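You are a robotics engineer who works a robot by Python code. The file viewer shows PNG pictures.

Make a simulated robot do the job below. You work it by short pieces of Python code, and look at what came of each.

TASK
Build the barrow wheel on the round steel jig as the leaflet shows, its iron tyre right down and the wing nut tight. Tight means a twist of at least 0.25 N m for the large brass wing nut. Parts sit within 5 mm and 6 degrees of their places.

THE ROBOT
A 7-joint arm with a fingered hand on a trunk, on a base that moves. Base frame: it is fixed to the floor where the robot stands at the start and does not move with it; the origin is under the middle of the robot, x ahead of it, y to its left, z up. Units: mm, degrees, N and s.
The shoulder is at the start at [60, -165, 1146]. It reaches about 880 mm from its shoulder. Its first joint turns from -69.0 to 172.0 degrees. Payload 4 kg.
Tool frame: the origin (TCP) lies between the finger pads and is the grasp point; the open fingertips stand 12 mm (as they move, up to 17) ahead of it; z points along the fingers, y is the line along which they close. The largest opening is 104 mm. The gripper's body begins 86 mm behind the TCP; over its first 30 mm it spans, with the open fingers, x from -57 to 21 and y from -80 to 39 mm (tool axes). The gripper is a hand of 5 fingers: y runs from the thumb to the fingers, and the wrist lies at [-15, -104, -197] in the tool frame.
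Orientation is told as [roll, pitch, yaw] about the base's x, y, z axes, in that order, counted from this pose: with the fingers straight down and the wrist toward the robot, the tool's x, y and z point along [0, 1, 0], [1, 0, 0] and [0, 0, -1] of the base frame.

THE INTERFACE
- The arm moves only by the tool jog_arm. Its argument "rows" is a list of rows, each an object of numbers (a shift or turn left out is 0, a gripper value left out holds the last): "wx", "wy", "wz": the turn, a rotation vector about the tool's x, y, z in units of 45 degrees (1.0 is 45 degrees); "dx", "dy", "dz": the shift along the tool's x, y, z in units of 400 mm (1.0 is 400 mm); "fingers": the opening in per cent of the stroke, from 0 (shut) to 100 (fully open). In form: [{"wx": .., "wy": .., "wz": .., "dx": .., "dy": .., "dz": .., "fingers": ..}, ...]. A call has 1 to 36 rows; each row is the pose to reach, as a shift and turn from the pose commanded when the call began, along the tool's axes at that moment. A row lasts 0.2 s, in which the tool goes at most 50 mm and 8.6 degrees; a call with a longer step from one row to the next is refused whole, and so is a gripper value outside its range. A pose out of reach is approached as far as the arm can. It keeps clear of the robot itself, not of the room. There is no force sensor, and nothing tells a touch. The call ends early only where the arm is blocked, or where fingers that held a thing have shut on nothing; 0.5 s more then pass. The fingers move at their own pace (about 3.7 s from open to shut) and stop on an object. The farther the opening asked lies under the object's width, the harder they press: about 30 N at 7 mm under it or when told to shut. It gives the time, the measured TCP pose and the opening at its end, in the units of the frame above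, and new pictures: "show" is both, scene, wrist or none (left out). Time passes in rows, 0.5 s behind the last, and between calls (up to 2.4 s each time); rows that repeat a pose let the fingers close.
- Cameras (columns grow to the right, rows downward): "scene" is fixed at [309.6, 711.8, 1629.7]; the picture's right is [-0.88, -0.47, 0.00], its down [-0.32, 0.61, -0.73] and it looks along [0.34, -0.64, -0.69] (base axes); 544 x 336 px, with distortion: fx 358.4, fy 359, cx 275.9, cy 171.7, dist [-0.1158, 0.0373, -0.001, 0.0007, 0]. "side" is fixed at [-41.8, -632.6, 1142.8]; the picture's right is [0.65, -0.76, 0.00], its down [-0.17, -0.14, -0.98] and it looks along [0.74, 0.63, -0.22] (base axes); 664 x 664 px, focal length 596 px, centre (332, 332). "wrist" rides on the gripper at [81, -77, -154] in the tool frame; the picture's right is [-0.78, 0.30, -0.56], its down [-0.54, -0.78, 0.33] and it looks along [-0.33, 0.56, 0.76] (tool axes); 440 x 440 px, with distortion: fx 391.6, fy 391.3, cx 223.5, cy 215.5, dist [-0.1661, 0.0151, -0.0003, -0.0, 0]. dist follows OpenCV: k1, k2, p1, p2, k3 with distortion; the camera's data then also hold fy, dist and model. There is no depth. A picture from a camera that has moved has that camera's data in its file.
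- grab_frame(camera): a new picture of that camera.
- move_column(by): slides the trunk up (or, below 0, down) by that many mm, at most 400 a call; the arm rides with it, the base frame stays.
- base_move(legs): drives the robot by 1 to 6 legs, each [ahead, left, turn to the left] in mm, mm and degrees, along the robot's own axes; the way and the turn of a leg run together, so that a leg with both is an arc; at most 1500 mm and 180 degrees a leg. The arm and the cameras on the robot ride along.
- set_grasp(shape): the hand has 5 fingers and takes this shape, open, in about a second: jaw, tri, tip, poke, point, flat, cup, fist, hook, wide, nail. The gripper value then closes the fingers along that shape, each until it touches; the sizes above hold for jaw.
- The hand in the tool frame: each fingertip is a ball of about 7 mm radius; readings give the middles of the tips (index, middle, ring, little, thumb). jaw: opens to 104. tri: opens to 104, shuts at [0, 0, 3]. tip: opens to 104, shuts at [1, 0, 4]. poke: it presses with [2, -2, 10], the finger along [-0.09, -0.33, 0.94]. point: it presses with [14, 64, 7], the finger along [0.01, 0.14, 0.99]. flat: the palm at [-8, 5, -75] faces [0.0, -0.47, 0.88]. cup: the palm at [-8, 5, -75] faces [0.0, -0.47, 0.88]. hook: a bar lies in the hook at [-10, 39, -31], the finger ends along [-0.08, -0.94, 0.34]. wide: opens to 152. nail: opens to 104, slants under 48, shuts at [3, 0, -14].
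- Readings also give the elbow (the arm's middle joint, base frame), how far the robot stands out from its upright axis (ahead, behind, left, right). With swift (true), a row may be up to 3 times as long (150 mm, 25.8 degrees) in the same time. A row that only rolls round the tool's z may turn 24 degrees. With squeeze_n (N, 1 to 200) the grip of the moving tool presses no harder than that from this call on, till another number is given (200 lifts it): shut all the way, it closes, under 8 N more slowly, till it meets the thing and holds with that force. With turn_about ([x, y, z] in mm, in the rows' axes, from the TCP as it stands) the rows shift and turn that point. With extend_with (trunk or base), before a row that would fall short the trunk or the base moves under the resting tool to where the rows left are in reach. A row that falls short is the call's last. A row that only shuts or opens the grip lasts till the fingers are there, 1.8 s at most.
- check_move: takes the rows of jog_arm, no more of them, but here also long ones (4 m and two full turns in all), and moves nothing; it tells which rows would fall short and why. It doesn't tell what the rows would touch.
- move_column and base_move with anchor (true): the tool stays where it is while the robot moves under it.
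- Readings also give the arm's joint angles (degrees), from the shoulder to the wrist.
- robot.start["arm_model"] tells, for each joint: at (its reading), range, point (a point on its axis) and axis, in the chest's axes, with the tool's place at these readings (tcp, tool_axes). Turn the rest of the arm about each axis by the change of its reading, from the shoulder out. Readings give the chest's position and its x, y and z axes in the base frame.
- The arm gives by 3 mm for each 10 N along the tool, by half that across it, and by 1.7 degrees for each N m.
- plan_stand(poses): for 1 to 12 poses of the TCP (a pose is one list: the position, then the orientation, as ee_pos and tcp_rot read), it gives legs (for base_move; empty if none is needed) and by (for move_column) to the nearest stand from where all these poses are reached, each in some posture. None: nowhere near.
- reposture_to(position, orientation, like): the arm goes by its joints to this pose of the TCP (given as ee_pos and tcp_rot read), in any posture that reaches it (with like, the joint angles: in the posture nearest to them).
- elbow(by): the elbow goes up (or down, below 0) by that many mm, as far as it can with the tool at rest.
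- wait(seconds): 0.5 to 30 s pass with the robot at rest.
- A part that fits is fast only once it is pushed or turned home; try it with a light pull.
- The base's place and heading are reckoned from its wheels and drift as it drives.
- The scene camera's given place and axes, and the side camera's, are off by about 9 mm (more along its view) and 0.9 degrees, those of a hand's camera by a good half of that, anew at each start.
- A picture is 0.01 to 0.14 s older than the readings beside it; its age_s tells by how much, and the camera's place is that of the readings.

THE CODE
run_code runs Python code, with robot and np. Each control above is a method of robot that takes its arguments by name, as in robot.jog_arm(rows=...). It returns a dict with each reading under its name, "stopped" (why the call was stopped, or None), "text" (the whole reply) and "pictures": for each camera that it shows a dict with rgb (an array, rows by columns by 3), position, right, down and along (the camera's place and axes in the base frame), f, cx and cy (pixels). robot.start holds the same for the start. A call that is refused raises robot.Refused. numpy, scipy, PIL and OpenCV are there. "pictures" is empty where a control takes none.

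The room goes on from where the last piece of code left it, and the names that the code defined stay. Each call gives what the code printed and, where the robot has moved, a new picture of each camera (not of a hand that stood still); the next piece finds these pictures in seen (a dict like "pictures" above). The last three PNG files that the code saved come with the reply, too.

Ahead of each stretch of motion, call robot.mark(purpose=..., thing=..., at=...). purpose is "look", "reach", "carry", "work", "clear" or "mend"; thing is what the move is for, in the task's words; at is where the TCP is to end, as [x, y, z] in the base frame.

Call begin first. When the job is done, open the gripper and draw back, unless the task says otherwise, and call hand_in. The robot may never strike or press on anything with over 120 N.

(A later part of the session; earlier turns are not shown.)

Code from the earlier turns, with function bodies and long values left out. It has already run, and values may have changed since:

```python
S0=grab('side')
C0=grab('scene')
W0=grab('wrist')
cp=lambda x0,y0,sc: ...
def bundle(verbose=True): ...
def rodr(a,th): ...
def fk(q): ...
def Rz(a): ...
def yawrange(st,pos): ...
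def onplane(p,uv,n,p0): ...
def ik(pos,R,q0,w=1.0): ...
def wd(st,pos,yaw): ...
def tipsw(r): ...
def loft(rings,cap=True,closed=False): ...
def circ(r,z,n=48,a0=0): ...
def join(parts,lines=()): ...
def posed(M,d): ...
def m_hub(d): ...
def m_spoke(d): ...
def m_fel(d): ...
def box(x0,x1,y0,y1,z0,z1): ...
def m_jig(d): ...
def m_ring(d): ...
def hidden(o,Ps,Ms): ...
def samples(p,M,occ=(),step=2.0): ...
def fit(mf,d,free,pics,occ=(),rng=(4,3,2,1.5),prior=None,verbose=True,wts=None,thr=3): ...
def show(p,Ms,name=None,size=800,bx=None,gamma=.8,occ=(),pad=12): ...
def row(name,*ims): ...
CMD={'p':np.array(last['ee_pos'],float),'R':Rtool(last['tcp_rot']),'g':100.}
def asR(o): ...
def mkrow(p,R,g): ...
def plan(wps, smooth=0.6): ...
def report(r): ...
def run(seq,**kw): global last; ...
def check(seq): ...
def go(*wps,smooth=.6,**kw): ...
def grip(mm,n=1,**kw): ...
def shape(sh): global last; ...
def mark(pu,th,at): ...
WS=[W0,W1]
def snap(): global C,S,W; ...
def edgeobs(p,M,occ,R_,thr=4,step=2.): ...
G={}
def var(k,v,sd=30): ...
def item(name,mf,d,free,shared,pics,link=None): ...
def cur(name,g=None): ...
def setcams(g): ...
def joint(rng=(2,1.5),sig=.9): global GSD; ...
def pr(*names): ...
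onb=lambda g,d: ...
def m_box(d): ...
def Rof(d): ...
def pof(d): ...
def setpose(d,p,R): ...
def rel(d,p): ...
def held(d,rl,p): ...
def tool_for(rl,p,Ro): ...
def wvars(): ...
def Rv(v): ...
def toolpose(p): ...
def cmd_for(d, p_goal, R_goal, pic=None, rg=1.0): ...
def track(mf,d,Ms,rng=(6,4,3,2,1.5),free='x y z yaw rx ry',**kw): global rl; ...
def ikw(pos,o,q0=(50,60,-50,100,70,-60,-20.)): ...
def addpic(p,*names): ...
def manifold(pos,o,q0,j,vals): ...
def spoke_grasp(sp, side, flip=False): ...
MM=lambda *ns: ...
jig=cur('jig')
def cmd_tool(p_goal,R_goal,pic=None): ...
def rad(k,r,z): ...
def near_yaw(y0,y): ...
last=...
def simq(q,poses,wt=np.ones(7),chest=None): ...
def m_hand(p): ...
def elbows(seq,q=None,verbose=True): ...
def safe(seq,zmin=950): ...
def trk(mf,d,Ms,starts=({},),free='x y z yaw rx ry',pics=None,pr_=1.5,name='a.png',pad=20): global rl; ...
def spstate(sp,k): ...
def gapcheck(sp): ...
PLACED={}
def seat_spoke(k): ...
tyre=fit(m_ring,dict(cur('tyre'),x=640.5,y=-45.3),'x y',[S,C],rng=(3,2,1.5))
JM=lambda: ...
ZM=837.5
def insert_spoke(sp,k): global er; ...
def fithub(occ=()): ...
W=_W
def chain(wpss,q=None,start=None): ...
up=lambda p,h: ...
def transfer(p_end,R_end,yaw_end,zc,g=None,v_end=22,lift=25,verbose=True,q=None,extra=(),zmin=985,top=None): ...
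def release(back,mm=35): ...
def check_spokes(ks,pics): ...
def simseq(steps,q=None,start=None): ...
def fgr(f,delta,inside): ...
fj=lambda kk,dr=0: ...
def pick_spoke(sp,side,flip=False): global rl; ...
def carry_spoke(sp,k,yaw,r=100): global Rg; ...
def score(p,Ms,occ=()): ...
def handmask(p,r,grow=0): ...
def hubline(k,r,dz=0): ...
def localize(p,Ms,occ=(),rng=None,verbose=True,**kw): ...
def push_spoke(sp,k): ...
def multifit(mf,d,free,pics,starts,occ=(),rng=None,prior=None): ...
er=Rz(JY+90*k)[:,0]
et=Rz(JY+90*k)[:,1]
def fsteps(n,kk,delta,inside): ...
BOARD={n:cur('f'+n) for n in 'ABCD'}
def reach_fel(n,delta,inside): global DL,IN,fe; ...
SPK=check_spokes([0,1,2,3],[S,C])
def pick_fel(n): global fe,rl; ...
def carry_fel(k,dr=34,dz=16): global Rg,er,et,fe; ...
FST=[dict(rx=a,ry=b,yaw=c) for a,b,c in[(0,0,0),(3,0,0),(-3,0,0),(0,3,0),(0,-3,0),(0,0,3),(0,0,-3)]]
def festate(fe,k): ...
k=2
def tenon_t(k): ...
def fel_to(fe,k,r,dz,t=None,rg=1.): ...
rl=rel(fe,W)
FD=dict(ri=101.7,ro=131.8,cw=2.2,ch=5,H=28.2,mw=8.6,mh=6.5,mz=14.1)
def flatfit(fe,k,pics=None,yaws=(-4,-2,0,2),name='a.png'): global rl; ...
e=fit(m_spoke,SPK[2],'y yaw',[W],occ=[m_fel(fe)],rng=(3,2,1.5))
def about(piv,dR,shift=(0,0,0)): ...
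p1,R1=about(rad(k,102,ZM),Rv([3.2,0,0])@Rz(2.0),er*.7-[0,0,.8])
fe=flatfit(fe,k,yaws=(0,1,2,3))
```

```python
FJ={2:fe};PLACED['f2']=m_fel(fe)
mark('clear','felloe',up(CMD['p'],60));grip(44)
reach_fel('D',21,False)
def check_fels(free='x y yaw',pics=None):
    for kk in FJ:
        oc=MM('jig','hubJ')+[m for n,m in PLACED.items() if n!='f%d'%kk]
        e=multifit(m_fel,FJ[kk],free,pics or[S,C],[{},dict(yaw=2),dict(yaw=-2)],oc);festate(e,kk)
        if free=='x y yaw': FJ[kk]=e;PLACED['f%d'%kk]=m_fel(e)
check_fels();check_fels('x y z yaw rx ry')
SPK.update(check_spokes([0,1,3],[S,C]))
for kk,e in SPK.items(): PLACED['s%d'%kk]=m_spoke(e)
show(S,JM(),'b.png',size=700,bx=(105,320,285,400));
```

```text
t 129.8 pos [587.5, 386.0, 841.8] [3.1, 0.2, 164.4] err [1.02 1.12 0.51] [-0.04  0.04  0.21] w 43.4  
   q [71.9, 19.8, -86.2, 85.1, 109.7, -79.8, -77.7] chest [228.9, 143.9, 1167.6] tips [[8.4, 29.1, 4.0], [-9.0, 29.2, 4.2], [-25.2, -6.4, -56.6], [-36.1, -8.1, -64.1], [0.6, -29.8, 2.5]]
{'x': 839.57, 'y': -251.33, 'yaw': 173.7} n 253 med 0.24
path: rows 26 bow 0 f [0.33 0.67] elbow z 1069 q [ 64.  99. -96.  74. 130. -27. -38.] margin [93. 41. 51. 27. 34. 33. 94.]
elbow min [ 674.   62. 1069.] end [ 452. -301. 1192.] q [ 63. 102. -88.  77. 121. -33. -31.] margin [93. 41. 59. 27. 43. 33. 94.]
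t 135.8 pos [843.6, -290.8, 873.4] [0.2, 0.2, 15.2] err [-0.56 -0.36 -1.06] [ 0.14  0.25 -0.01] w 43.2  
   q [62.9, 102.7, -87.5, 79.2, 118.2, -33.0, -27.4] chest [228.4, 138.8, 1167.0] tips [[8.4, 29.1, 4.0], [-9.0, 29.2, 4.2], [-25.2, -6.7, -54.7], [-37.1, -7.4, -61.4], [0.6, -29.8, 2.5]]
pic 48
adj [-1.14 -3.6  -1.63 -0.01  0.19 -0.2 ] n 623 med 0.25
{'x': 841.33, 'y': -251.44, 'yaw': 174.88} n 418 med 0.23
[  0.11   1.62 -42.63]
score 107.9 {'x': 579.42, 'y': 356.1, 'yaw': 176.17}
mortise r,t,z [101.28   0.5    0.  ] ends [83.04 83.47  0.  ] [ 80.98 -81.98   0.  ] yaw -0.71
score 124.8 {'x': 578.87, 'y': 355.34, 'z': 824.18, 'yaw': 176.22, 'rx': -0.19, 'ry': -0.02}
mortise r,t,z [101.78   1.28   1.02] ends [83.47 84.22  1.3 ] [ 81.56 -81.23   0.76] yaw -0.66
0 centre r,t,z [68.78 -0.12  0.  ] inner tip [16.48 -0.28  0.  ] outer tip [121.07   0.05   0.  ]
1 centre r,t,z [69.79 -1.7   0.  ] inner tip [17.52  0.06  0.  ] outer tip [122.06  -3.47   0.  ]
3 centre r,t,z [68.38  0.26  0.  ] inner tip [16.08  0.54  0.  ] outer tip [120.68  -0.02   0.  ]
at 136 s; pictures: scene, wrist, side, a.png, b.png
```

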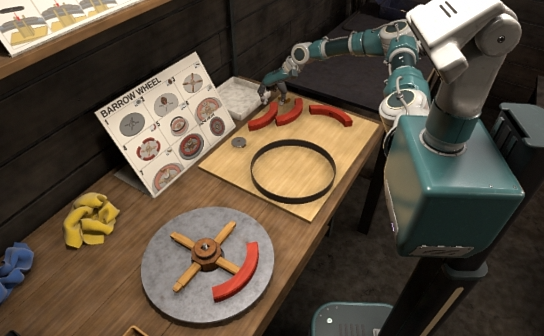

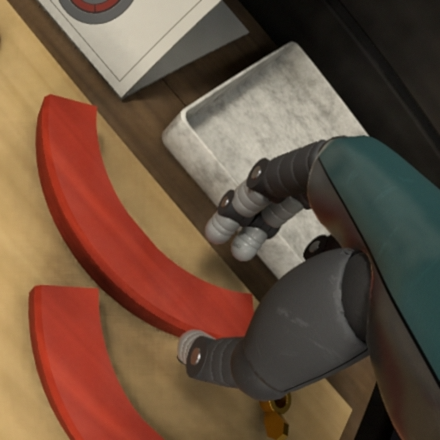

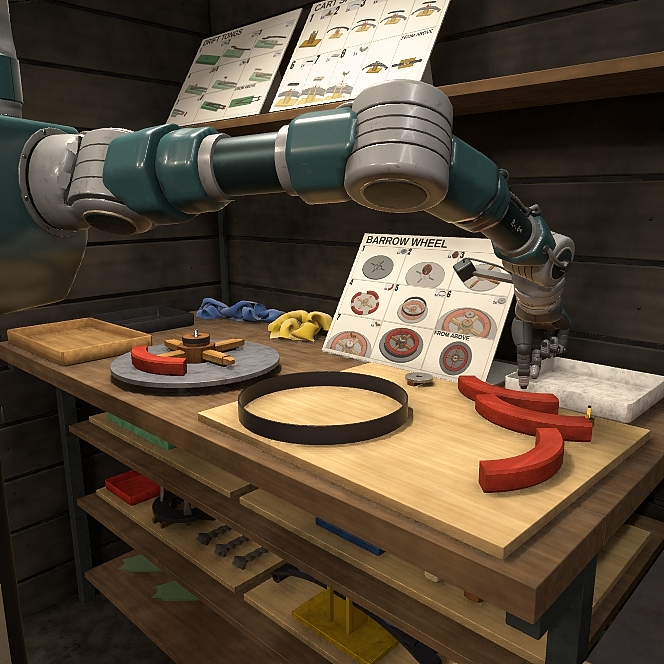

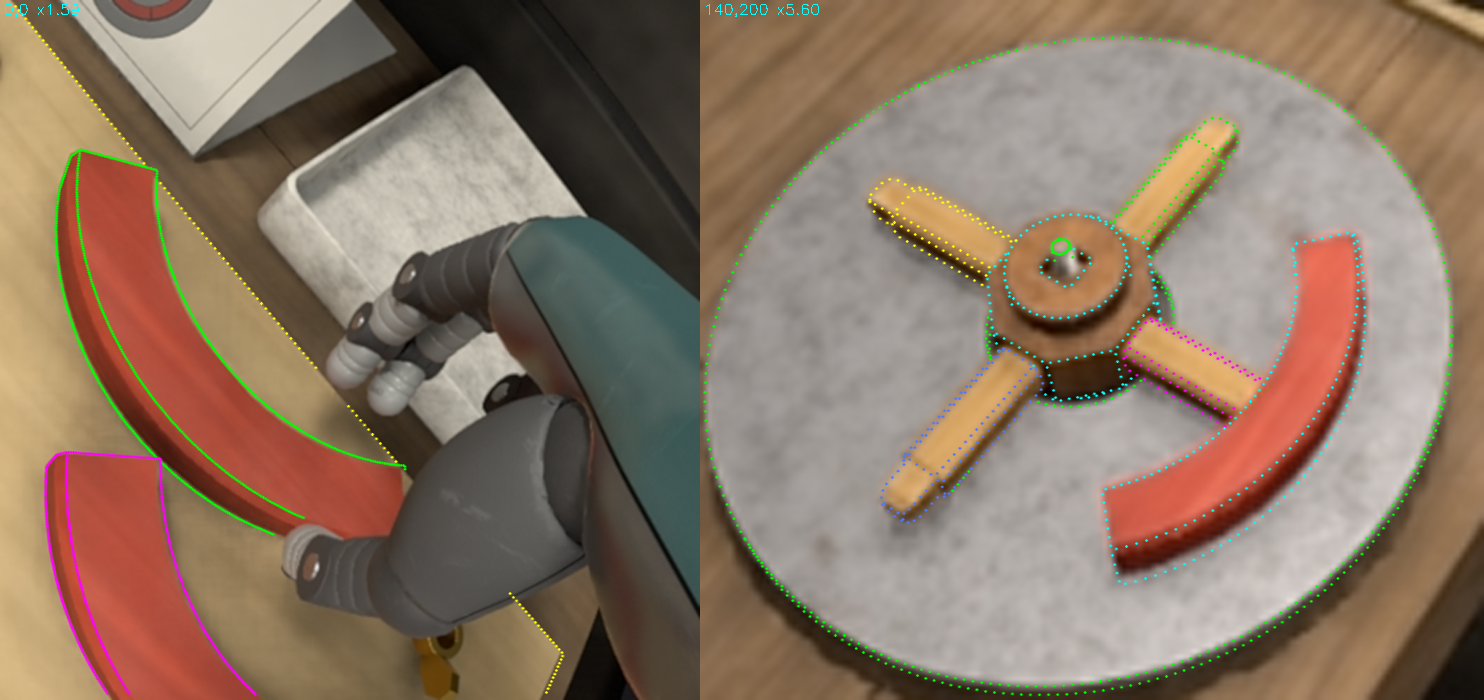

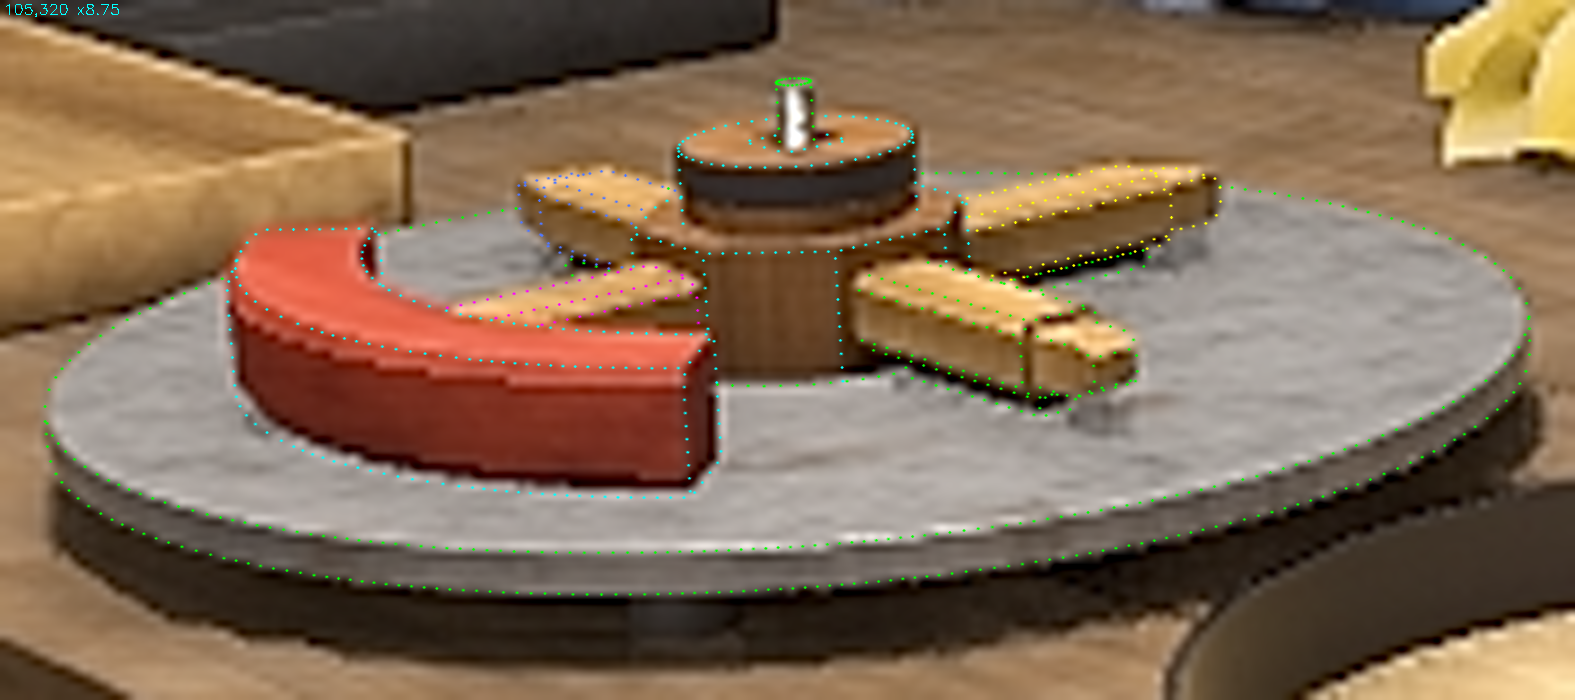

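```python
pick_fel('D');assert 18<last['gripper_width']<30;print(rl[0]);assert abs(rl[0][2]-17)<4
k=3;carry_fel(k,dz=22)
fe=trk(m_fel,fe,JM(),FST,pr_=3);festate(fe,k);
```

```text
elbow min [ 463. -303. 1181.] end [ 463. -303. 1181.] q [ 63.  99. -95.  76. 126. -27. -35.] margin [107.  45.  52.  66.  38.  82. 137.]
t 137.4 pos [841.0, -290.2, 831.9] [-0.3, 0.0, 15.3] err [-0.85 -1.33 -0.43] [-0.1   0.27 -0.2 ] w 43.2  
   q [62.3, 100.0, -93.7, 77.6, 123.5, -26.4, -32.1] chest [228.4, 138.8, 1167.1] tips [[8.4, 29.1, 4.0], [-9.0, 29.2, 4.2], [-25.2, -6.7, -54.7], [-37.1, -7.4, -61.4], [0.6, -29.8, 2.5]]
t 138.7 pos [840.7, -290.1, 831.8] [-0.3, 0.0, 15.3] err [-1.15 -1.23 -0.53] [-0.1   0.27 -0.2 ] w 24.7  
   q [62.3, 100.0, -93.7, 77.8, 123.4, -26.4, -32.0] chest [228.6, 138.8, 1167.0] tips [[9.9, 19.1, 2.6], [-7.1, 19.6, 2.8], [-25.3, -7.1, -61.0], [-34.6, -8.5, -67.2], [-0.1, -20.0, 2.9]]
pic 49
{'x': 840.46, 'y': -249.81, 'yaw': 174.17} n 229 med 0.37
adj [-1.07 -3.7   0.03  0.13  0.26 -0.21] n 600 med 0.28
[42.47 11.7  17.66]
[42.47 11.7  17.66]
path: rows 20 bow 0 f [0.33 0.67] elbow z 1097 q [ 66.  61. -77. 102. 106. -59. -52.] margin [ 99.  41.  53.  35.  40.  52. 120.]
elbow min [ 623. -174. 1097.] end [ 623. -174. 1097.] q [ 66.  61. -77. 102. 106. -59. -52.] margin [ 99.  41.  53.  35.  40.  52. 120.]
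t 143.8 pos [729.2, 202.1, 869.0] [-0.2, -0.4, 107.9] err [ 1.65 -0.33  1.93] [ 0.09  0.11 -0.31] w 24.4  
   q [66.4, 61.7, -76.7, 103.3, 105.5, -58.8, -51.5] chest [231.1, 140.7, 1166.0] tips [[9.9, 19.1, 2.6], [-8.0, 19.5, 3.1], [-24.9, -4.1, -64.6], [-37.8, -5.6, -69.3], [0.7, -20.2, 3.8]]
pic 50
adj [ 3.85  0.89 -2.61  0.13  0.12 -0.1 ] n 1320 med 0.37
score 366.8 {'x': 688.49, 'y': 201.37, 'z': 849.56, 'yaw': -92.27, 'rx': 3.31, 'ry': -1.47}
in tool [41.59 11.63 16.41] slip [-0.87 -0.07 -1.25] turn [-1.93 -2.26 -0.56]
mortise r,t,z [135.92   2.84  27.15] ends [115.46  85.22  30.21] [117.92 -80.18  26.35] yaw 0.85
at 144 s; pictures: scene, wrist, side, a.png
```

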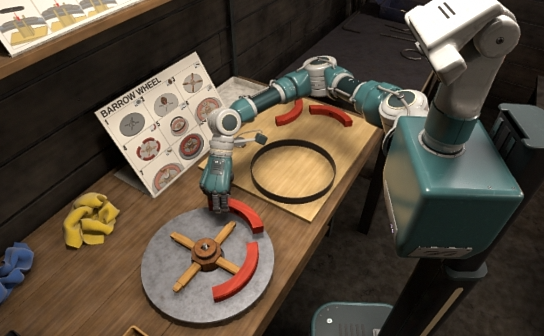

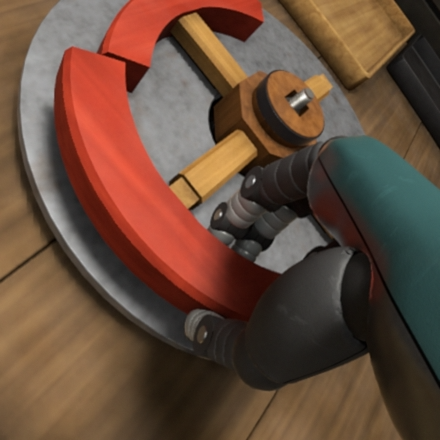

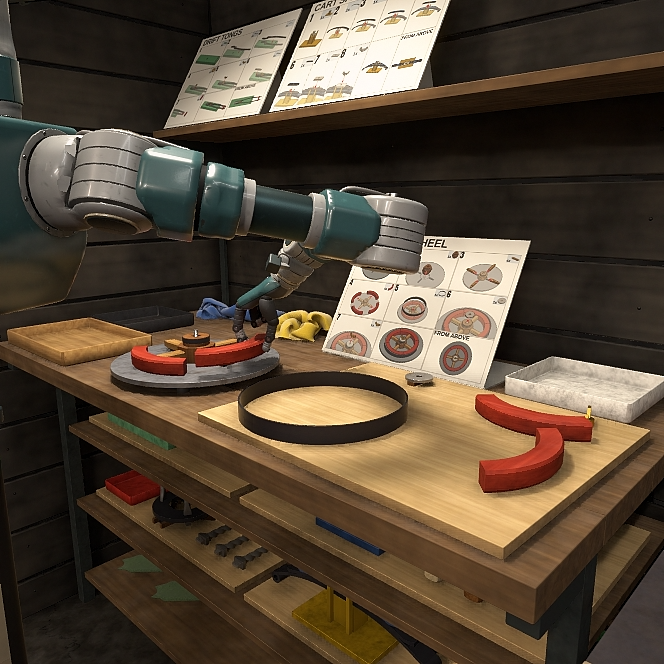

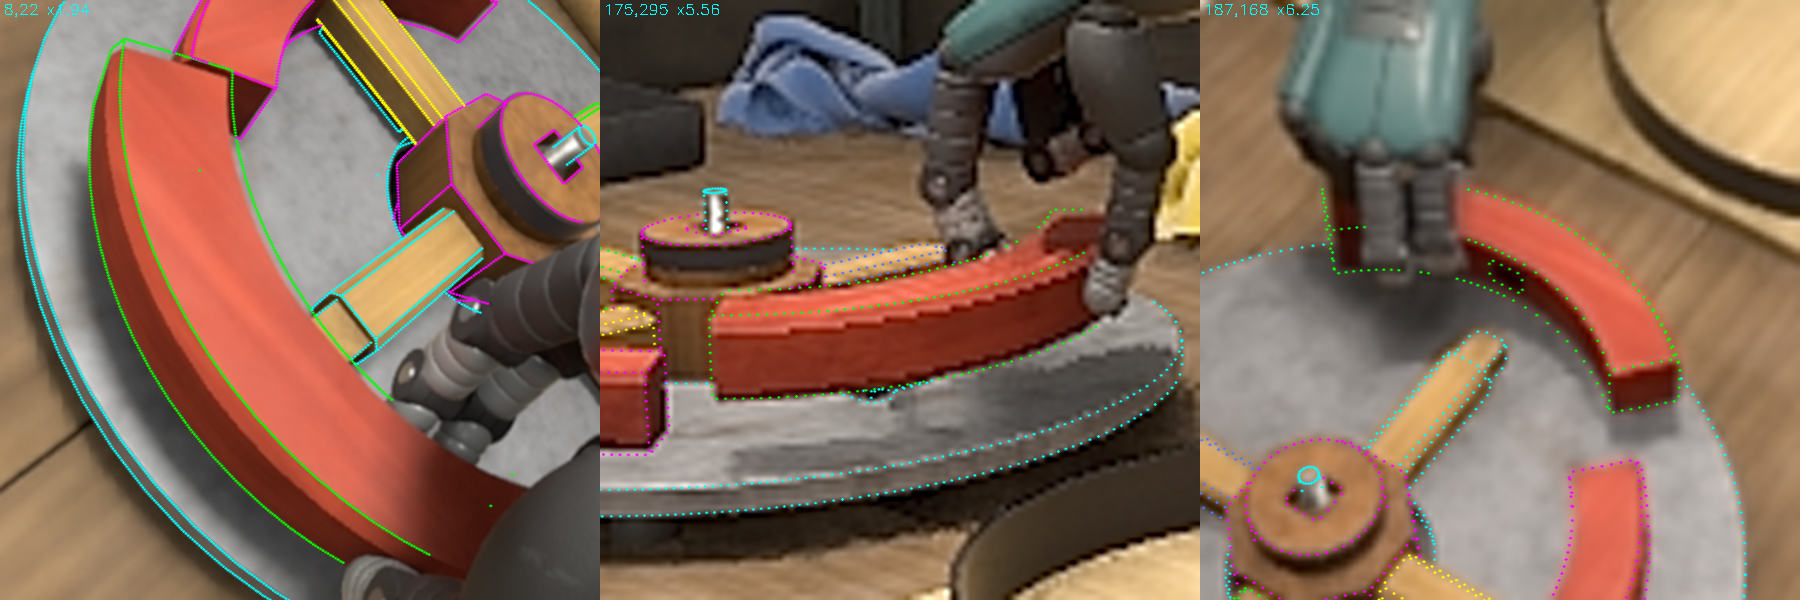

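```python
ZF=jig['z']+.8
def refit_jig(occ=(),pics=None):
    pics=pics or[W,C]
    for it in range(2):
        hh=fit(m_hub,cur('hubJ'),'x y yaw',pics,occ=MM('jig')+list(PLACED.values())+list(occ),rng=(2.5,1.5),prior=dict(x=1,y=1,yaw=1),verbose=it>0);G['hubJ.x'],G['hubJ.y'],G['hubJ.yaw']=hh['x'],hh['y'],hh['yaw']
        for kk in SPK:
            SPK[kk]=fit(m_spoke,SPK[kk],'x y yaw',pics,occ=MM('jig','hubJ')+[m for n,m in PLACED.items() if n!='s%d'%kk]+list(occ),rng=(2.5,1.5),prior=dict(x=.7,y=.7,yaw=1),verbose=False);PLACED['s%d'%kk]=m_spoke(SPK[kk])
            if it: print(kk,end=' ');spstate(SPK[kk],kk)
        for kk in FJ:
            FJ[kk]=fit(m_fel,dict(FJ[kk],z=ZF),'x y yaw',pics+[S],occ=MM('jig','hubJ')+[m for n,m in PLACED.items() if n!='f%d'%kk]+list(occ),rng=(3,2,1.5),prior=dict(x=1,y=1,yaw=1),verbose=False);PLACED['f%d'%kk]=m_fel(FJ[kk])
            if it: print(kk,end=' ');festate(FJ[kk],kk)
        if any(p is W for p in pics): localize(W,JM(),occ,rng=(2,1.5),verbose=it>0)
refit_jig([m_fel(fe)]);fe=held(fe,rl,W)
p1,R1=fel_to(fe,k,126.5,3.2)
run(safe(plan([(p1+er*2+[0,0,4],R1,None,10),(p1,R1,None,4)])));snap()
fe=trk(m_fel,fe,JM(),FST[:1],pr_=3);festate(fe,k);print('tenon t',tenon_t(k))
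```

```text
{'x': 694.01, 'y': 350.47, 'yaw': -3.1} n 511 med 0.13
0 centre r,t,z [68.71 -0.26  0.  ] inner tip [16.41 -0.22  0.  ] outer tip [121.01  -0.29   0.  ]
1 centre r,t,z [69.53 -1.03  0.  ] inner tip [17.25  0.29  0.  ] outer tip [121.82  -2.34   0.  ]
2 centre r,t,z [68.78  0.26  0.  ] inner tip [16.48 -0.04  0.  ] outer tip [121.08   0.56   0.  ]
3 centre r,t,z [68.7   0.16  0.  ] inner tip [16.4   0.38  0.  ] outer tip [121.    -0.06   0.  ]
2 mortise r,t,z [101.57   1.27   0.8 ] ends [82.2  83.98  0.8 ] [ 82.41 -81.48   0.8 ] yaw 0.07
adj [ 3.63  0.87 -2.5   0.12  0.03 -0.07] n 1317 med 0.23
elbow min [ 634. -157. 1089.] end [ 634. -157. 1089.] q [ 66.  58. -79. 100. 103. -59. -49.] margin [104.  81.  68.  41.  58.  56. 120.]
t 145.3 pos [727.8, 211.1, 845.0] [2.1, 2.4, 107.6] err [ 2.36 -1.13  2.54] [ 0.01 -0.15  0.29] w 24.4  
   q [67.1, 57.9, -80.1, 100.3, 103.3, -59.0, -48.9] chest [229.1, 141.1, 1165.4] tips [[9.9, 19.1, 2.6], [-8.0, 19.5, 3.1], [-24.9, -4.1, -64.6], [-37.8, -5.6, -69.3], [0.7, -20.2, 3.8]]
pic 51
adj [ 3.13  0.15 -3.26  0.06 -0.03 -0.05] n 1358 med 0.25
score 354.1 {'x': 686.32, 'y': 210.26, 'z': 826.76, 'yaw': -92.88, 'rx': 0.15, 'ry': 0.04}
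in tool [41.85 11.85 16.33] slip [ 0.26  0.22 -0.09] turn [-0.25  0.05  0.16]
mortise r,t,z [127.14   0.35   3.62] ends [107.53  83.     3.6 ] [108.22 -82.46   3.73] yaw 0.24
tenon t -0.048719065966627485
at 145 s; pictures: scene, wrist, side, a.png
```

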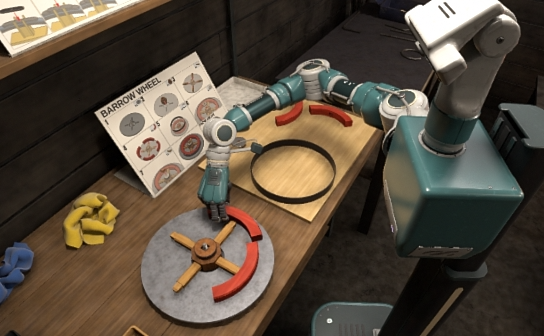

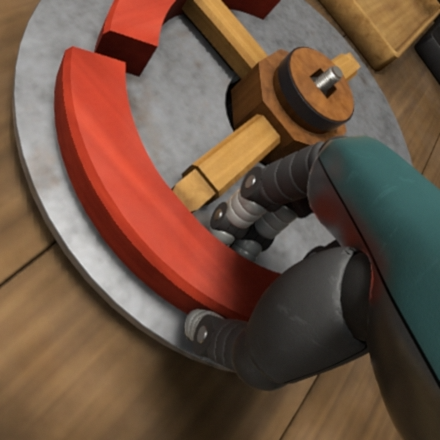

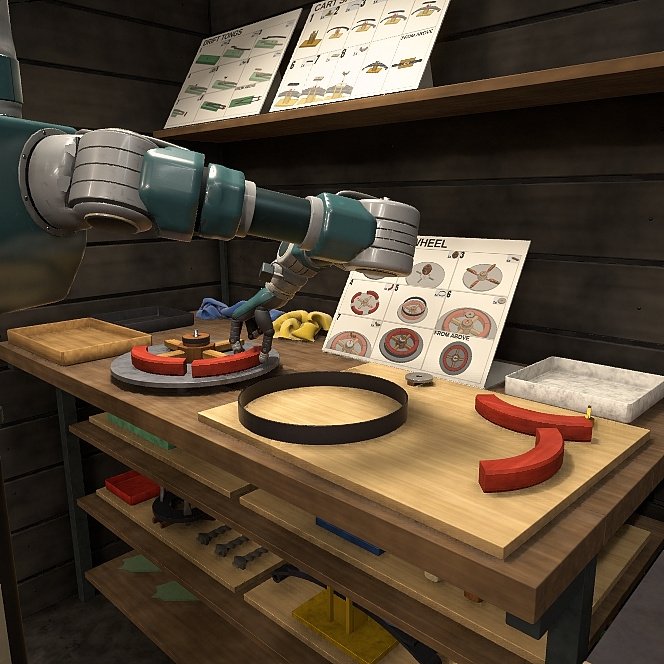

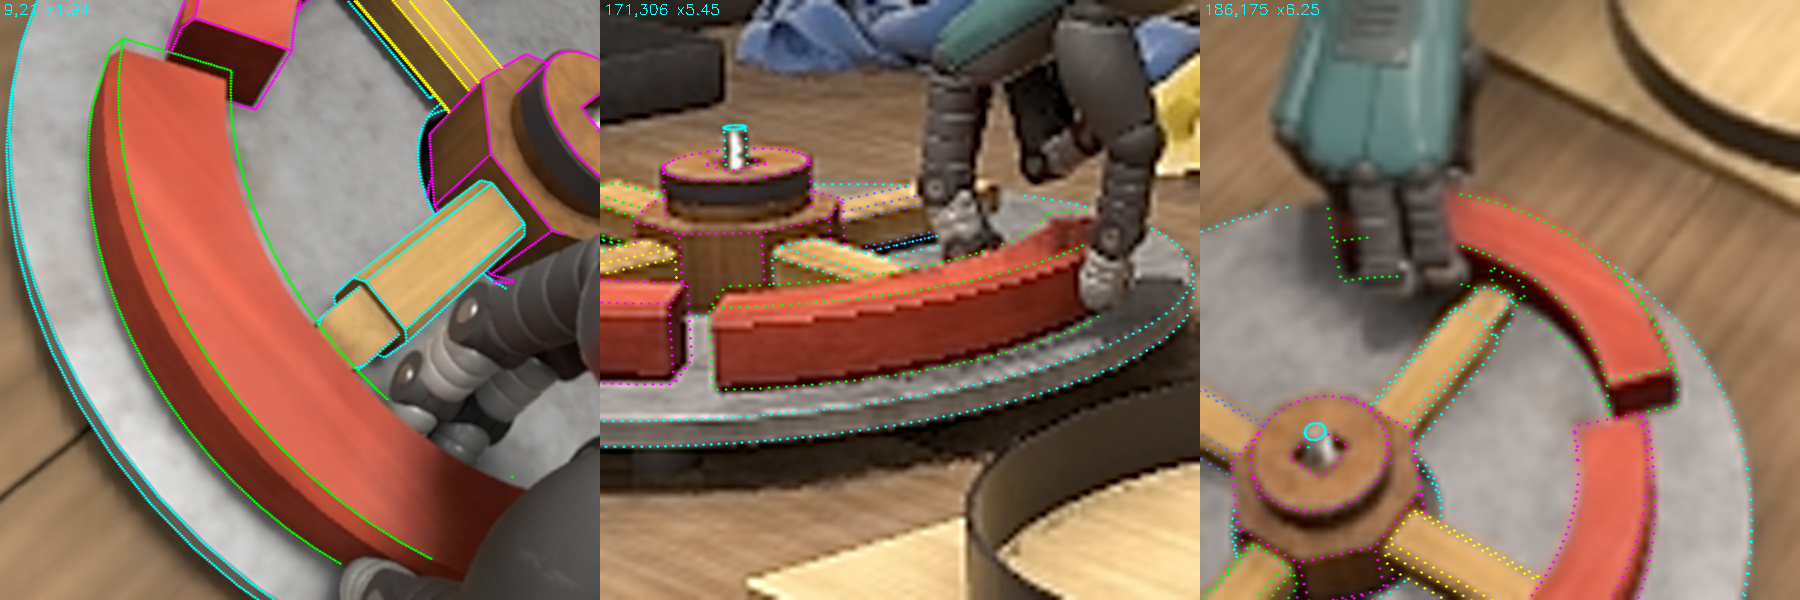

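```python
best=None
for dz,dH,dx in[(0,-2,0),(-2,0,0),(-2,0,1.5),(-1,-1,1),(0,0,2),(-3,0,0)]:
  for dy in(0,-1.5):
    e=dict(fe,z=fe['z']+dz,H=fe['H']+dH,x=fe['x']+dx,y=fe['y']+dy,ch=4)
    e=fit(m_fel,e,'x y z yaw rx ry H ro cw',[W,S,C],occ=JM(),rng=(3,2,1.5,1.5),prior=dict(H=1,ro=.5,cw=.5),verbose=False);sc=[score(p,[m_fel(e)],JM()) for p in(W,S,C)]
    print(np.round(sc),{q:round(e[q],2) for q in 'x y z yaw rx ry H ro cw'.split()})
    if best is None or sum(sc)>best[0]: best=(sum(sc),e)
e=best[1];festate(e,k)
row('a.png',show(W,[m_fel(e)],size=1000,bx=(30,20,290,330),gamma=.6),show(S,[m_fel(e)],size=1000,bx=(180,330,260,400)))
```

```text
[366.  52.  37.] {'x': np.float64(686.49), 'y': np.float64(208.32), 'z': np.float64(828.85), 'yaw': np.float64(-92.96), 'rx': np.float64(-2.27), 'ry': np.float64(-0.17), 'H': np.float64(25.22), 'ro': np.float64(130.87), 'cw': np.float64(2.3)}
[208.  64.  17.] {'x': np.float64(686.6), 'y': np.float64(206.79), 'z': np.float64(828.41), 'yaw': np.float64(-94.36), 'rx': np.float64(-1.88), 'ry': np.float64(-2.43), 'H': np.float64(28.2), 'ro': np.float64(131.83), 'cw': np.float64(2.36)}
[368.  51.  37.] {'x': np.float64(686.48), 'y': np.float64(208.31), 'z': np.float64(828.91), 'yaw': np.float64(-92.98), 'rx': np.float64(-2.29), 'ry': np.float64(-0.18), 'H': np.float64(25.16), 'ro': np.float64(130.89), 'cw': np.float64(2.31)}
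[208.  64.  17.] {'x': np.float64(686.6), 'y': np.float64(206.79), 'z': np.float64(828.38), 'yaw': np.float64(-94.35), 'rx': np.float64(-1.91), 'ry': np.float64(-2.4), 'H': np.float64(28.22), 'ro': np.float64(131.81), 'cw': np.float64(2.33)}
[511.  47.  34.] {'x': np.float64(686.51), 'y': np.float64(208.04), 'z': np.float64(830.43), 'yaw': np.float64(-93.21), 'rx': np.float64(-2.29), 'ry': np.float64(-0.57), 'H': np.float64(24.16), 'ro': np.float64(131.17), 'cw': np.float64(2.68)}
[191.  90.  19.] {'x': np.float64(686.74), 'y': np.float64(207.08), 'z': np.float64(828.19), 'yaw': np.float64(-94.12), 'rx': np.float64(-1.53), 'ry': np.float64(-1.57), 'H': np.float64(27.44), 'ro': np.float64(132.02), 'cw': np.float64(3.5)}
[368.  51.  37.] {'x': np.float64(686.48), 'y': np.float64(208.31), 'z': np.float64(828.91), 'yaw': np.float64(-92.97), 'rx': np.float64(-2.29), 'ry': np.float64(-0.19), 'H': np.float64(25.17), 'ro': np.float64(130.89), 'cw': np.float64(2.31)}
[187.  89.  17.] {'x': np.float64(686.76), 'y': np.float64(207.1), 'z': np.float64(828.35), 'yaw': np.float64(-94.18), 'rx': np.float64(-1.36), 'ry': np.float64(-1.74), 'H': np.float64(27.37), 'ro': np.float64(132.07), 'cw': np.float64(3.44)}
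[368.  51.  37.] {'x': np.float64(686.46), 'y': np.float64(208.3), 'z': np.float64(828.93), 'yaw': np.float64(-92.99), 'rx': np.float64(-2.3), 'ry': np.float64(-0.2), 'H': np.float64(25.16), 'ro': np.float64(130.89), 'cw': np.float64(2.31)}
[511.  47.  33.] {'x': np.float64(686.52), 'y': np.float64(208.05), 'z': np.float64(830.4), 'yaw': np.float64(-93.2), 'rx': np.float64(-2.27), 'ry': np.float64(-0.57), 'H': np.float64(24.17), 'ro': np.float64(131.17), 'cw': np.float64(2.68)}
[510.  42.  34.] {'x': np.float64(686.54), 'y': np.float64(208.09), 'z': np.float64(830.31), 'yaw': np.float64(-93.17), 'rx': np.float64(-2.23), 'ry': np.float64(-0.54), 'H': np.float64(24.22), 'ro': np.float64(131.17), 'cw': np.float64(2.68)}
[207.  65.  22.] {'x': np.float64(686.61), 'y': np.float64(206.67), 'z': np.float64(828.56), 'yaw': np.float64(-94.37), 'rx': np.float64(-1.99), 'ry': np.float64(-2.41), 'H': np.float64(28.19), 'ro': np.float64(131.77), 'cw': np.float64(1.1)}
mortise r,t,z [129.36   0.73   6.74] ends [110.24  83.5    7.  ] [109.98 -81.95   4.98] yaw -0.09
at 145 s; pictures: a.png
```

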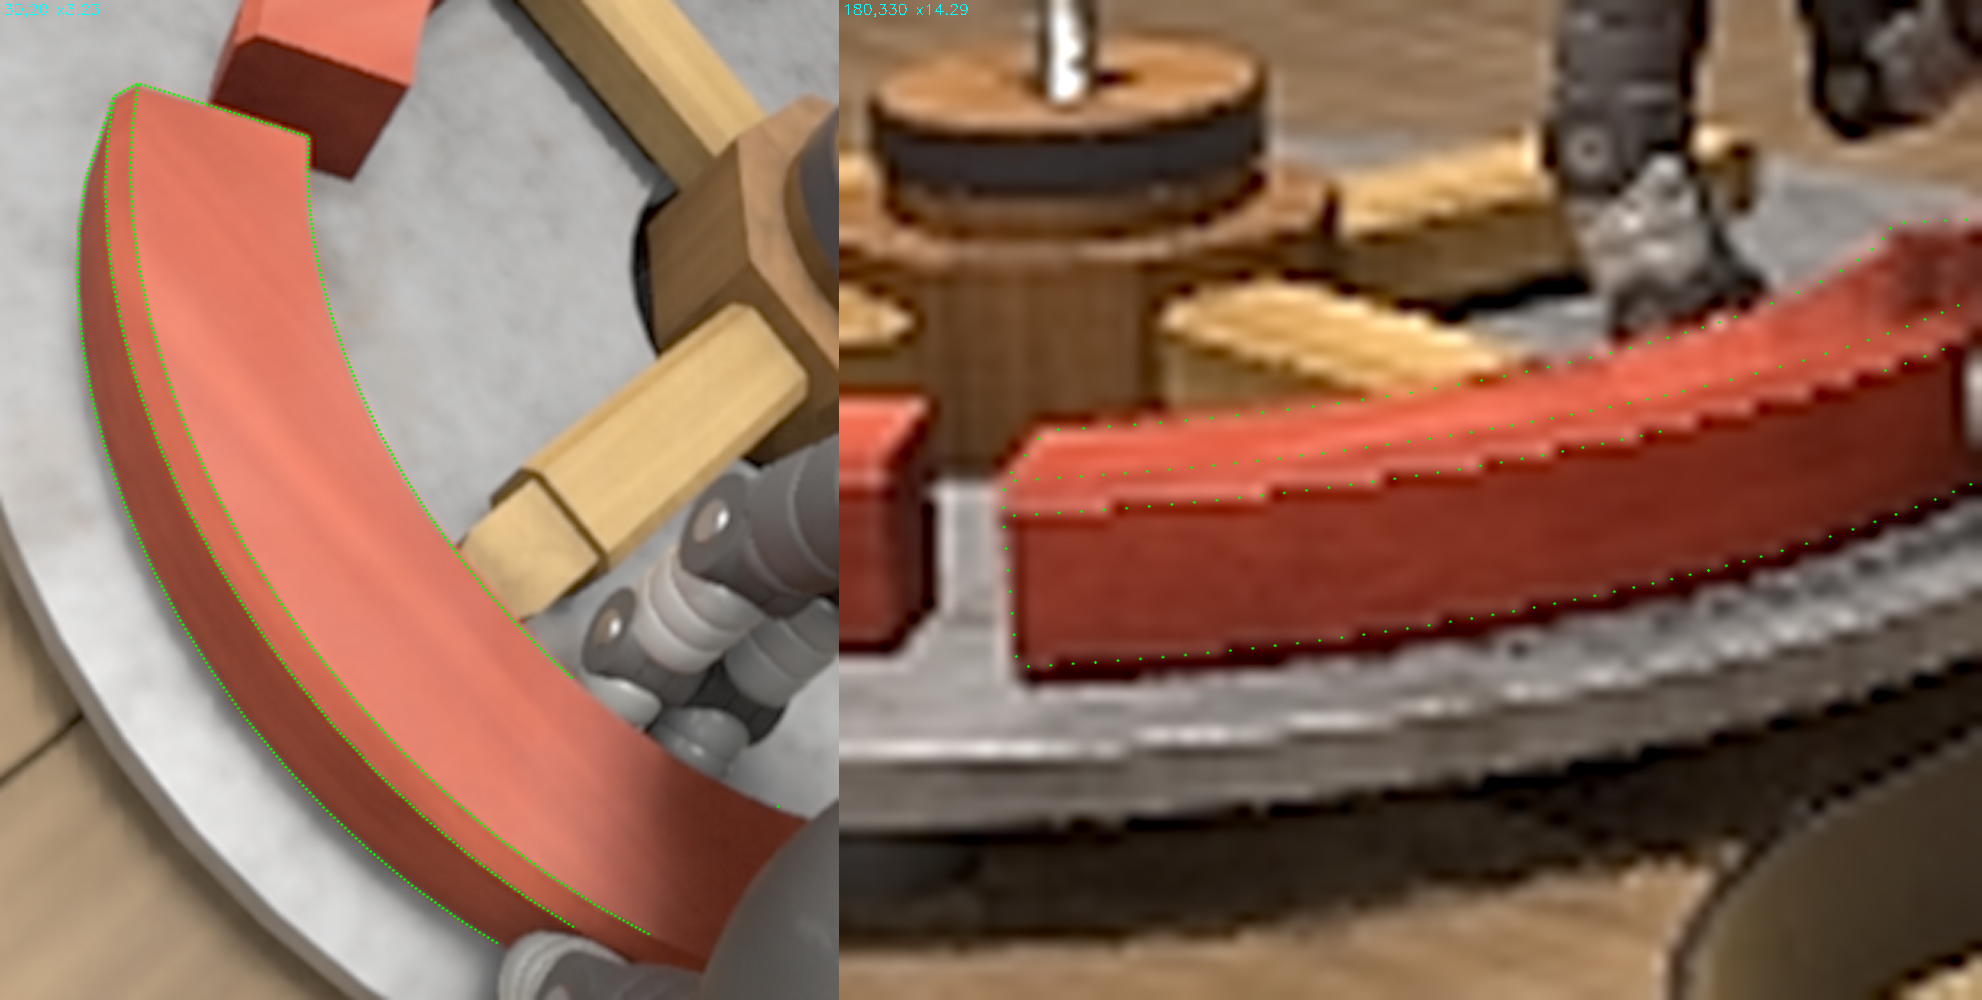

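```python
def dimfit(n,names,others):
    p=WS[n];out=[]
    ds={m:dict(cur('f'+m),**FD) for m in names}
    for m in ds: ds[m].update(ch=4,cw=2.7,ro=131.2,H=27)
    for it in range(3):
        localize(p,[m_fel(d) for d in ds.values()]+others,rng=(3,2,1.5),verbose=it==2,sd=(3,3,2,.1,.1,.2))
        m=names[0]
        ds[m]=fit(m_fel,ds[m],'x y yaw ri ro H ch cw ha',[p,W0,S0,C0],occ=[m_fel(dict(cur('f'+q))) for q in 'ABCD' if q!=m],rng=(3,2,1.5),prior=dict(ri=.3,ro=.5,ch=.5,cw=.5),verbose=it==2)
        for q in ds: ds[q].update({a:ds[m][a] for a in 'ri ro H ch cw ha'.split()})
    return ds
d1=dimfit(48,'DC',MM('board'));d2=dimfit(40,'A',MM('board')+[m_ring(tyre)]);d3=dimfit(34,'AB',MM('board','s4')+[m_ring(tyre)])
row('a.png',show(WS[48],[m_fel(d) for d in d1.values()]+MM('board'),size=900,bx=(0,80,300,440),gamma=.6),show(WS[34],[m_fel(d) for d in d3.values()]+MM('board','s4'),size=900,bx=(100,130,340,440),gamma=.6))
```

```text
adj [-1.89 -1.96 -2.44 -0.36 -0.05 -0.72] n 792 med 0.31
{'x': 842.04, 'y': -251.33, 'yaw': 174.3, 'ri': 103.34, 'ro': 131.77, 'H': 27.6, 'ch': 3.86, 'cw': 1.51, 'ha': 44.52} n 1066 med 0.14
adj [-2.95 -4.07 -3.51  0.07 -0.01 -0.24] n 884 med 0.13
{'x': 611.38, 'y': -221.21, 'yaw': 78.09, 'ri': 100.28, 'ro': 129.82, 'H': 27.63, 'ch': 4.16, 'cw': 1.13, 'ha': 45.36} n 1276 med 0.24
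adj [-4.1  -3.79 -0.27 -0.12  0.02 -0.26] n 905 med 0.18
{'x': 610.9, 'y': -223.14, 'yaw': 78.21, 'ri': 102.36, 'ro': 131.84, 'H': 27.91, 'ch': 3.09, 'cw': 1.73, 'ha': 44.66} n 964 med 0.16
at 145 s; pictures: a.png
```

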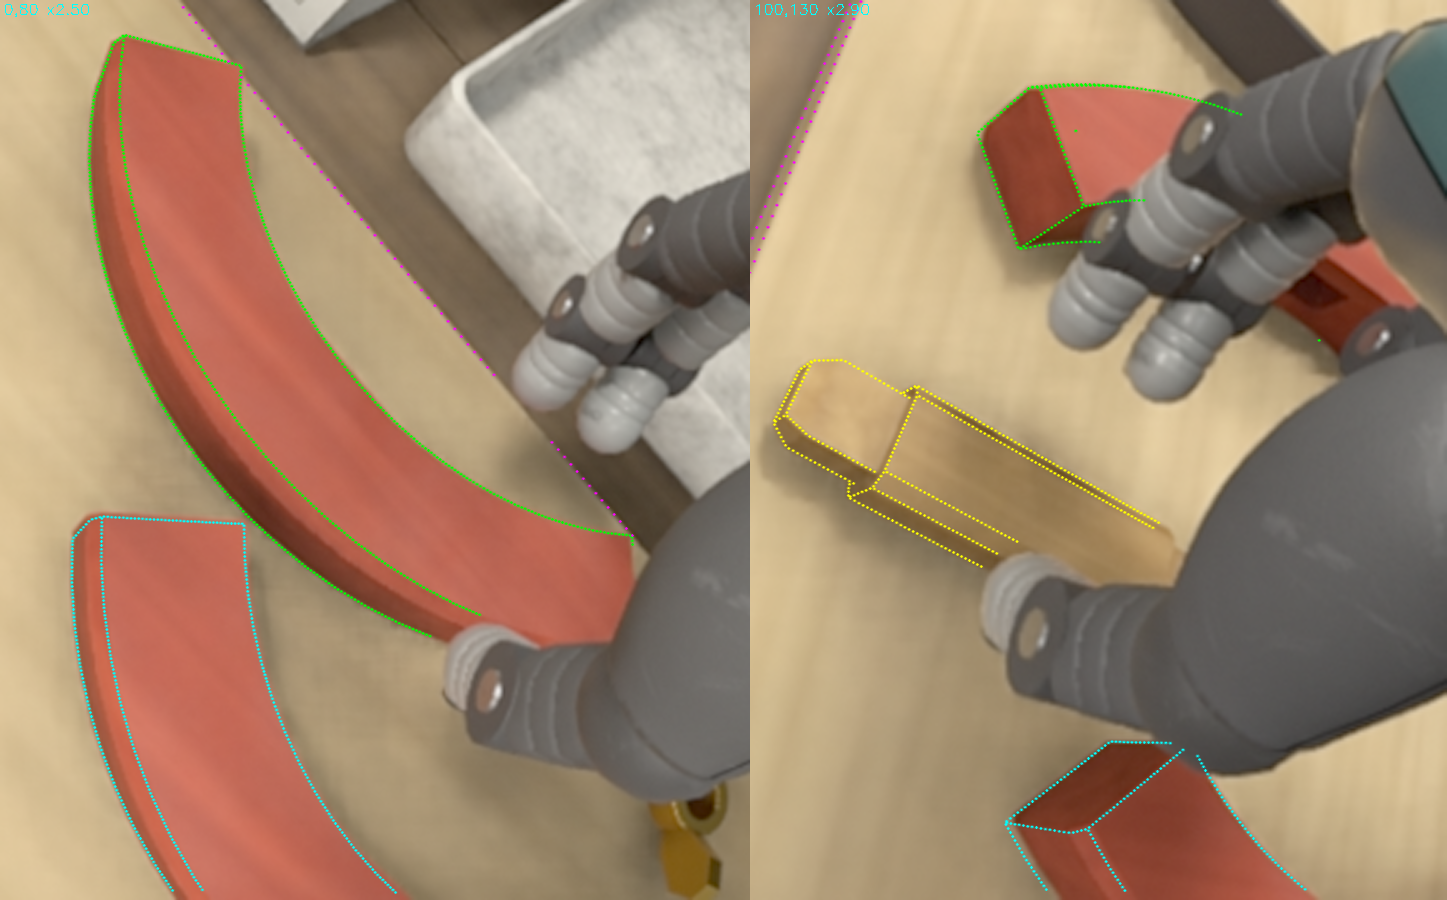

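```python
FD.update(ri=101.9,ro=131.3,H=27.7,ch=4,cw=2.7,ha=44.75)
for f in list(BOARD.values())+list(FJ.values()): f.update(FD)
res=[]
for rx in(-11,-8,-5,-2,1):
    t=pof(e)+Rof(e)@[0,0,e['H']];e2=dict(e,**FD);e2['rx']=rx;e2=setpose(e2,t-Rof(e2)@[0,0,27.7],Rof(e2))
    e2=fit(m_fel,e2,'x y z yaw rx ry',[W,S,C],occ=JM(),rng=(4,3,2,1.5,1.5),verbose=False);sc=[score(p,[m_fel(e2)],JM()) for p in(W,S,C)];res.append((sum(sc),e2))
    print(np.round(sc),{q:round(float(e2[q]),2) for q in 'x y z yaw rx ry'.split()})
e2=max(res,key=lambda a:a[0])[1];festate(e2,k)
row('a.png',show(W,[m_fel(e2)],size=800,bx=(30,20,290,330),gamma=.6),show(S,[m_fel(e2)],size=800,bx=(180,320,280,400)))
```

```text
[356.  49.  22.] {'x': 685.74, 'y': 206.47, 'z': 828.21, 'yaw': -94.25, 'rx': -4.13, 'ry': -1.09}
[356.  49.  22.] {'x': 685.72, 'y': 206.47, 'z': 828.2, 'yaw': -94.27, 'rx': -4.13, 'ry': -1.1}
[356.  49.  22.] {'x': 685.73, 'y': 206.48, 'z': 828.2, 'yaw': -94.26, 'rx': -4.12, 'ry': -1.1}
[357.  49.  22.] {'x': 685.73, 'y': 206.47, 'z': 828.22, 'yaw': -94.27, 'rx': -4.13, 'ry': -1.1}
[362.  36.  31.] {'x': 687.77, 'y': 209.6, 'z': 826.66, 'yaw': -92.09, 'rx': 0.47, 'ry': -0.22}
mortise r,t,z [127.73   1.65   3.6 ] ends [106.97  84.02   4.06] [109.95 -81.41   3.46] yaw 1.03
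at 145 s; pictures: a.png
```

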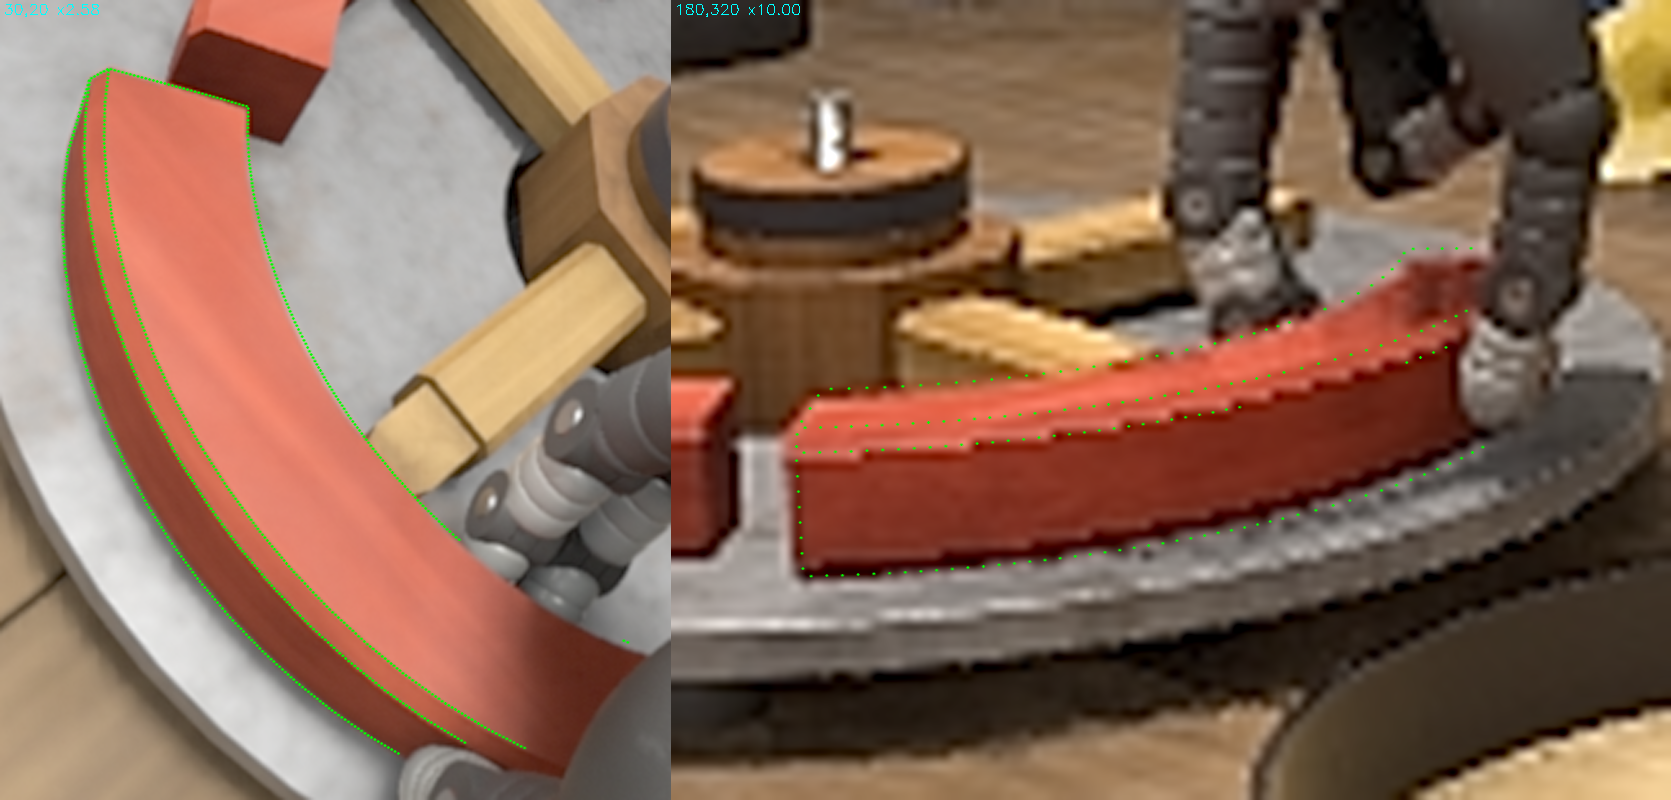

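```python
fe=e2;rl=rel(fe,W)
p1=CMD['p']-er*3.5-et*.7-[0,0,2.3]
run(safe(plan([(p1,None,None,2.5),(p1-er*8.5,None,None,3)])));snap()
fe=trk(m_fel,fe,JM(),[{},dict(z=-1),dict(z=1)],pr_=3);festate(fe,k);
```

```text
elbow min [ 638. -146. 1088.] end [ 638. -146. 1088.] q [ 67.  56. -80.  99. 103. -58. -48.] margin [103.  79.  67.  44.  60.  56. 123.]
t 146.9 pos [726.0, 224.5, 843.1] [2.2, 2.3, 107.6] err [0.61 0.25 2.94] [ 0.07 -0.02  0.28] w 24.2  
   q [67.0, 56.0, -80.2, 99.6, 102.3, -58.6, -47.6] chest [228.8, 141.0, 1165.5] tips [[9.9, 19.1, 2.6], [-8.0, 19.5, 3.1], [-24.9, -4.1, -64.6], [-37.8, -5.6, -69.3], [0.7, -20.2, 3.8]]
pic 52
adj [ 4.22 -0.44 -1.68 -0.    0.06  0.21] n 1356 med 0.36
score 432.8 {'x': 686.21, 'y': 222.47, 'z': 824.86, 'yaw': -92.22, 'rx': 1.81, 'ry': 0.2}
in tool [41.18 11.1  16.43] slip [0.51 0.31 0.01] turn [-1.37 -0.05  0.3 ]
mortise r,t,z [114.97  -0.58   2.1 ] ends [94.41 81.84  2.32] [ 97.01 -83.6    3.09] yaw 0.9
at 147 s; pictures: scene, wrist, side, a.png
```

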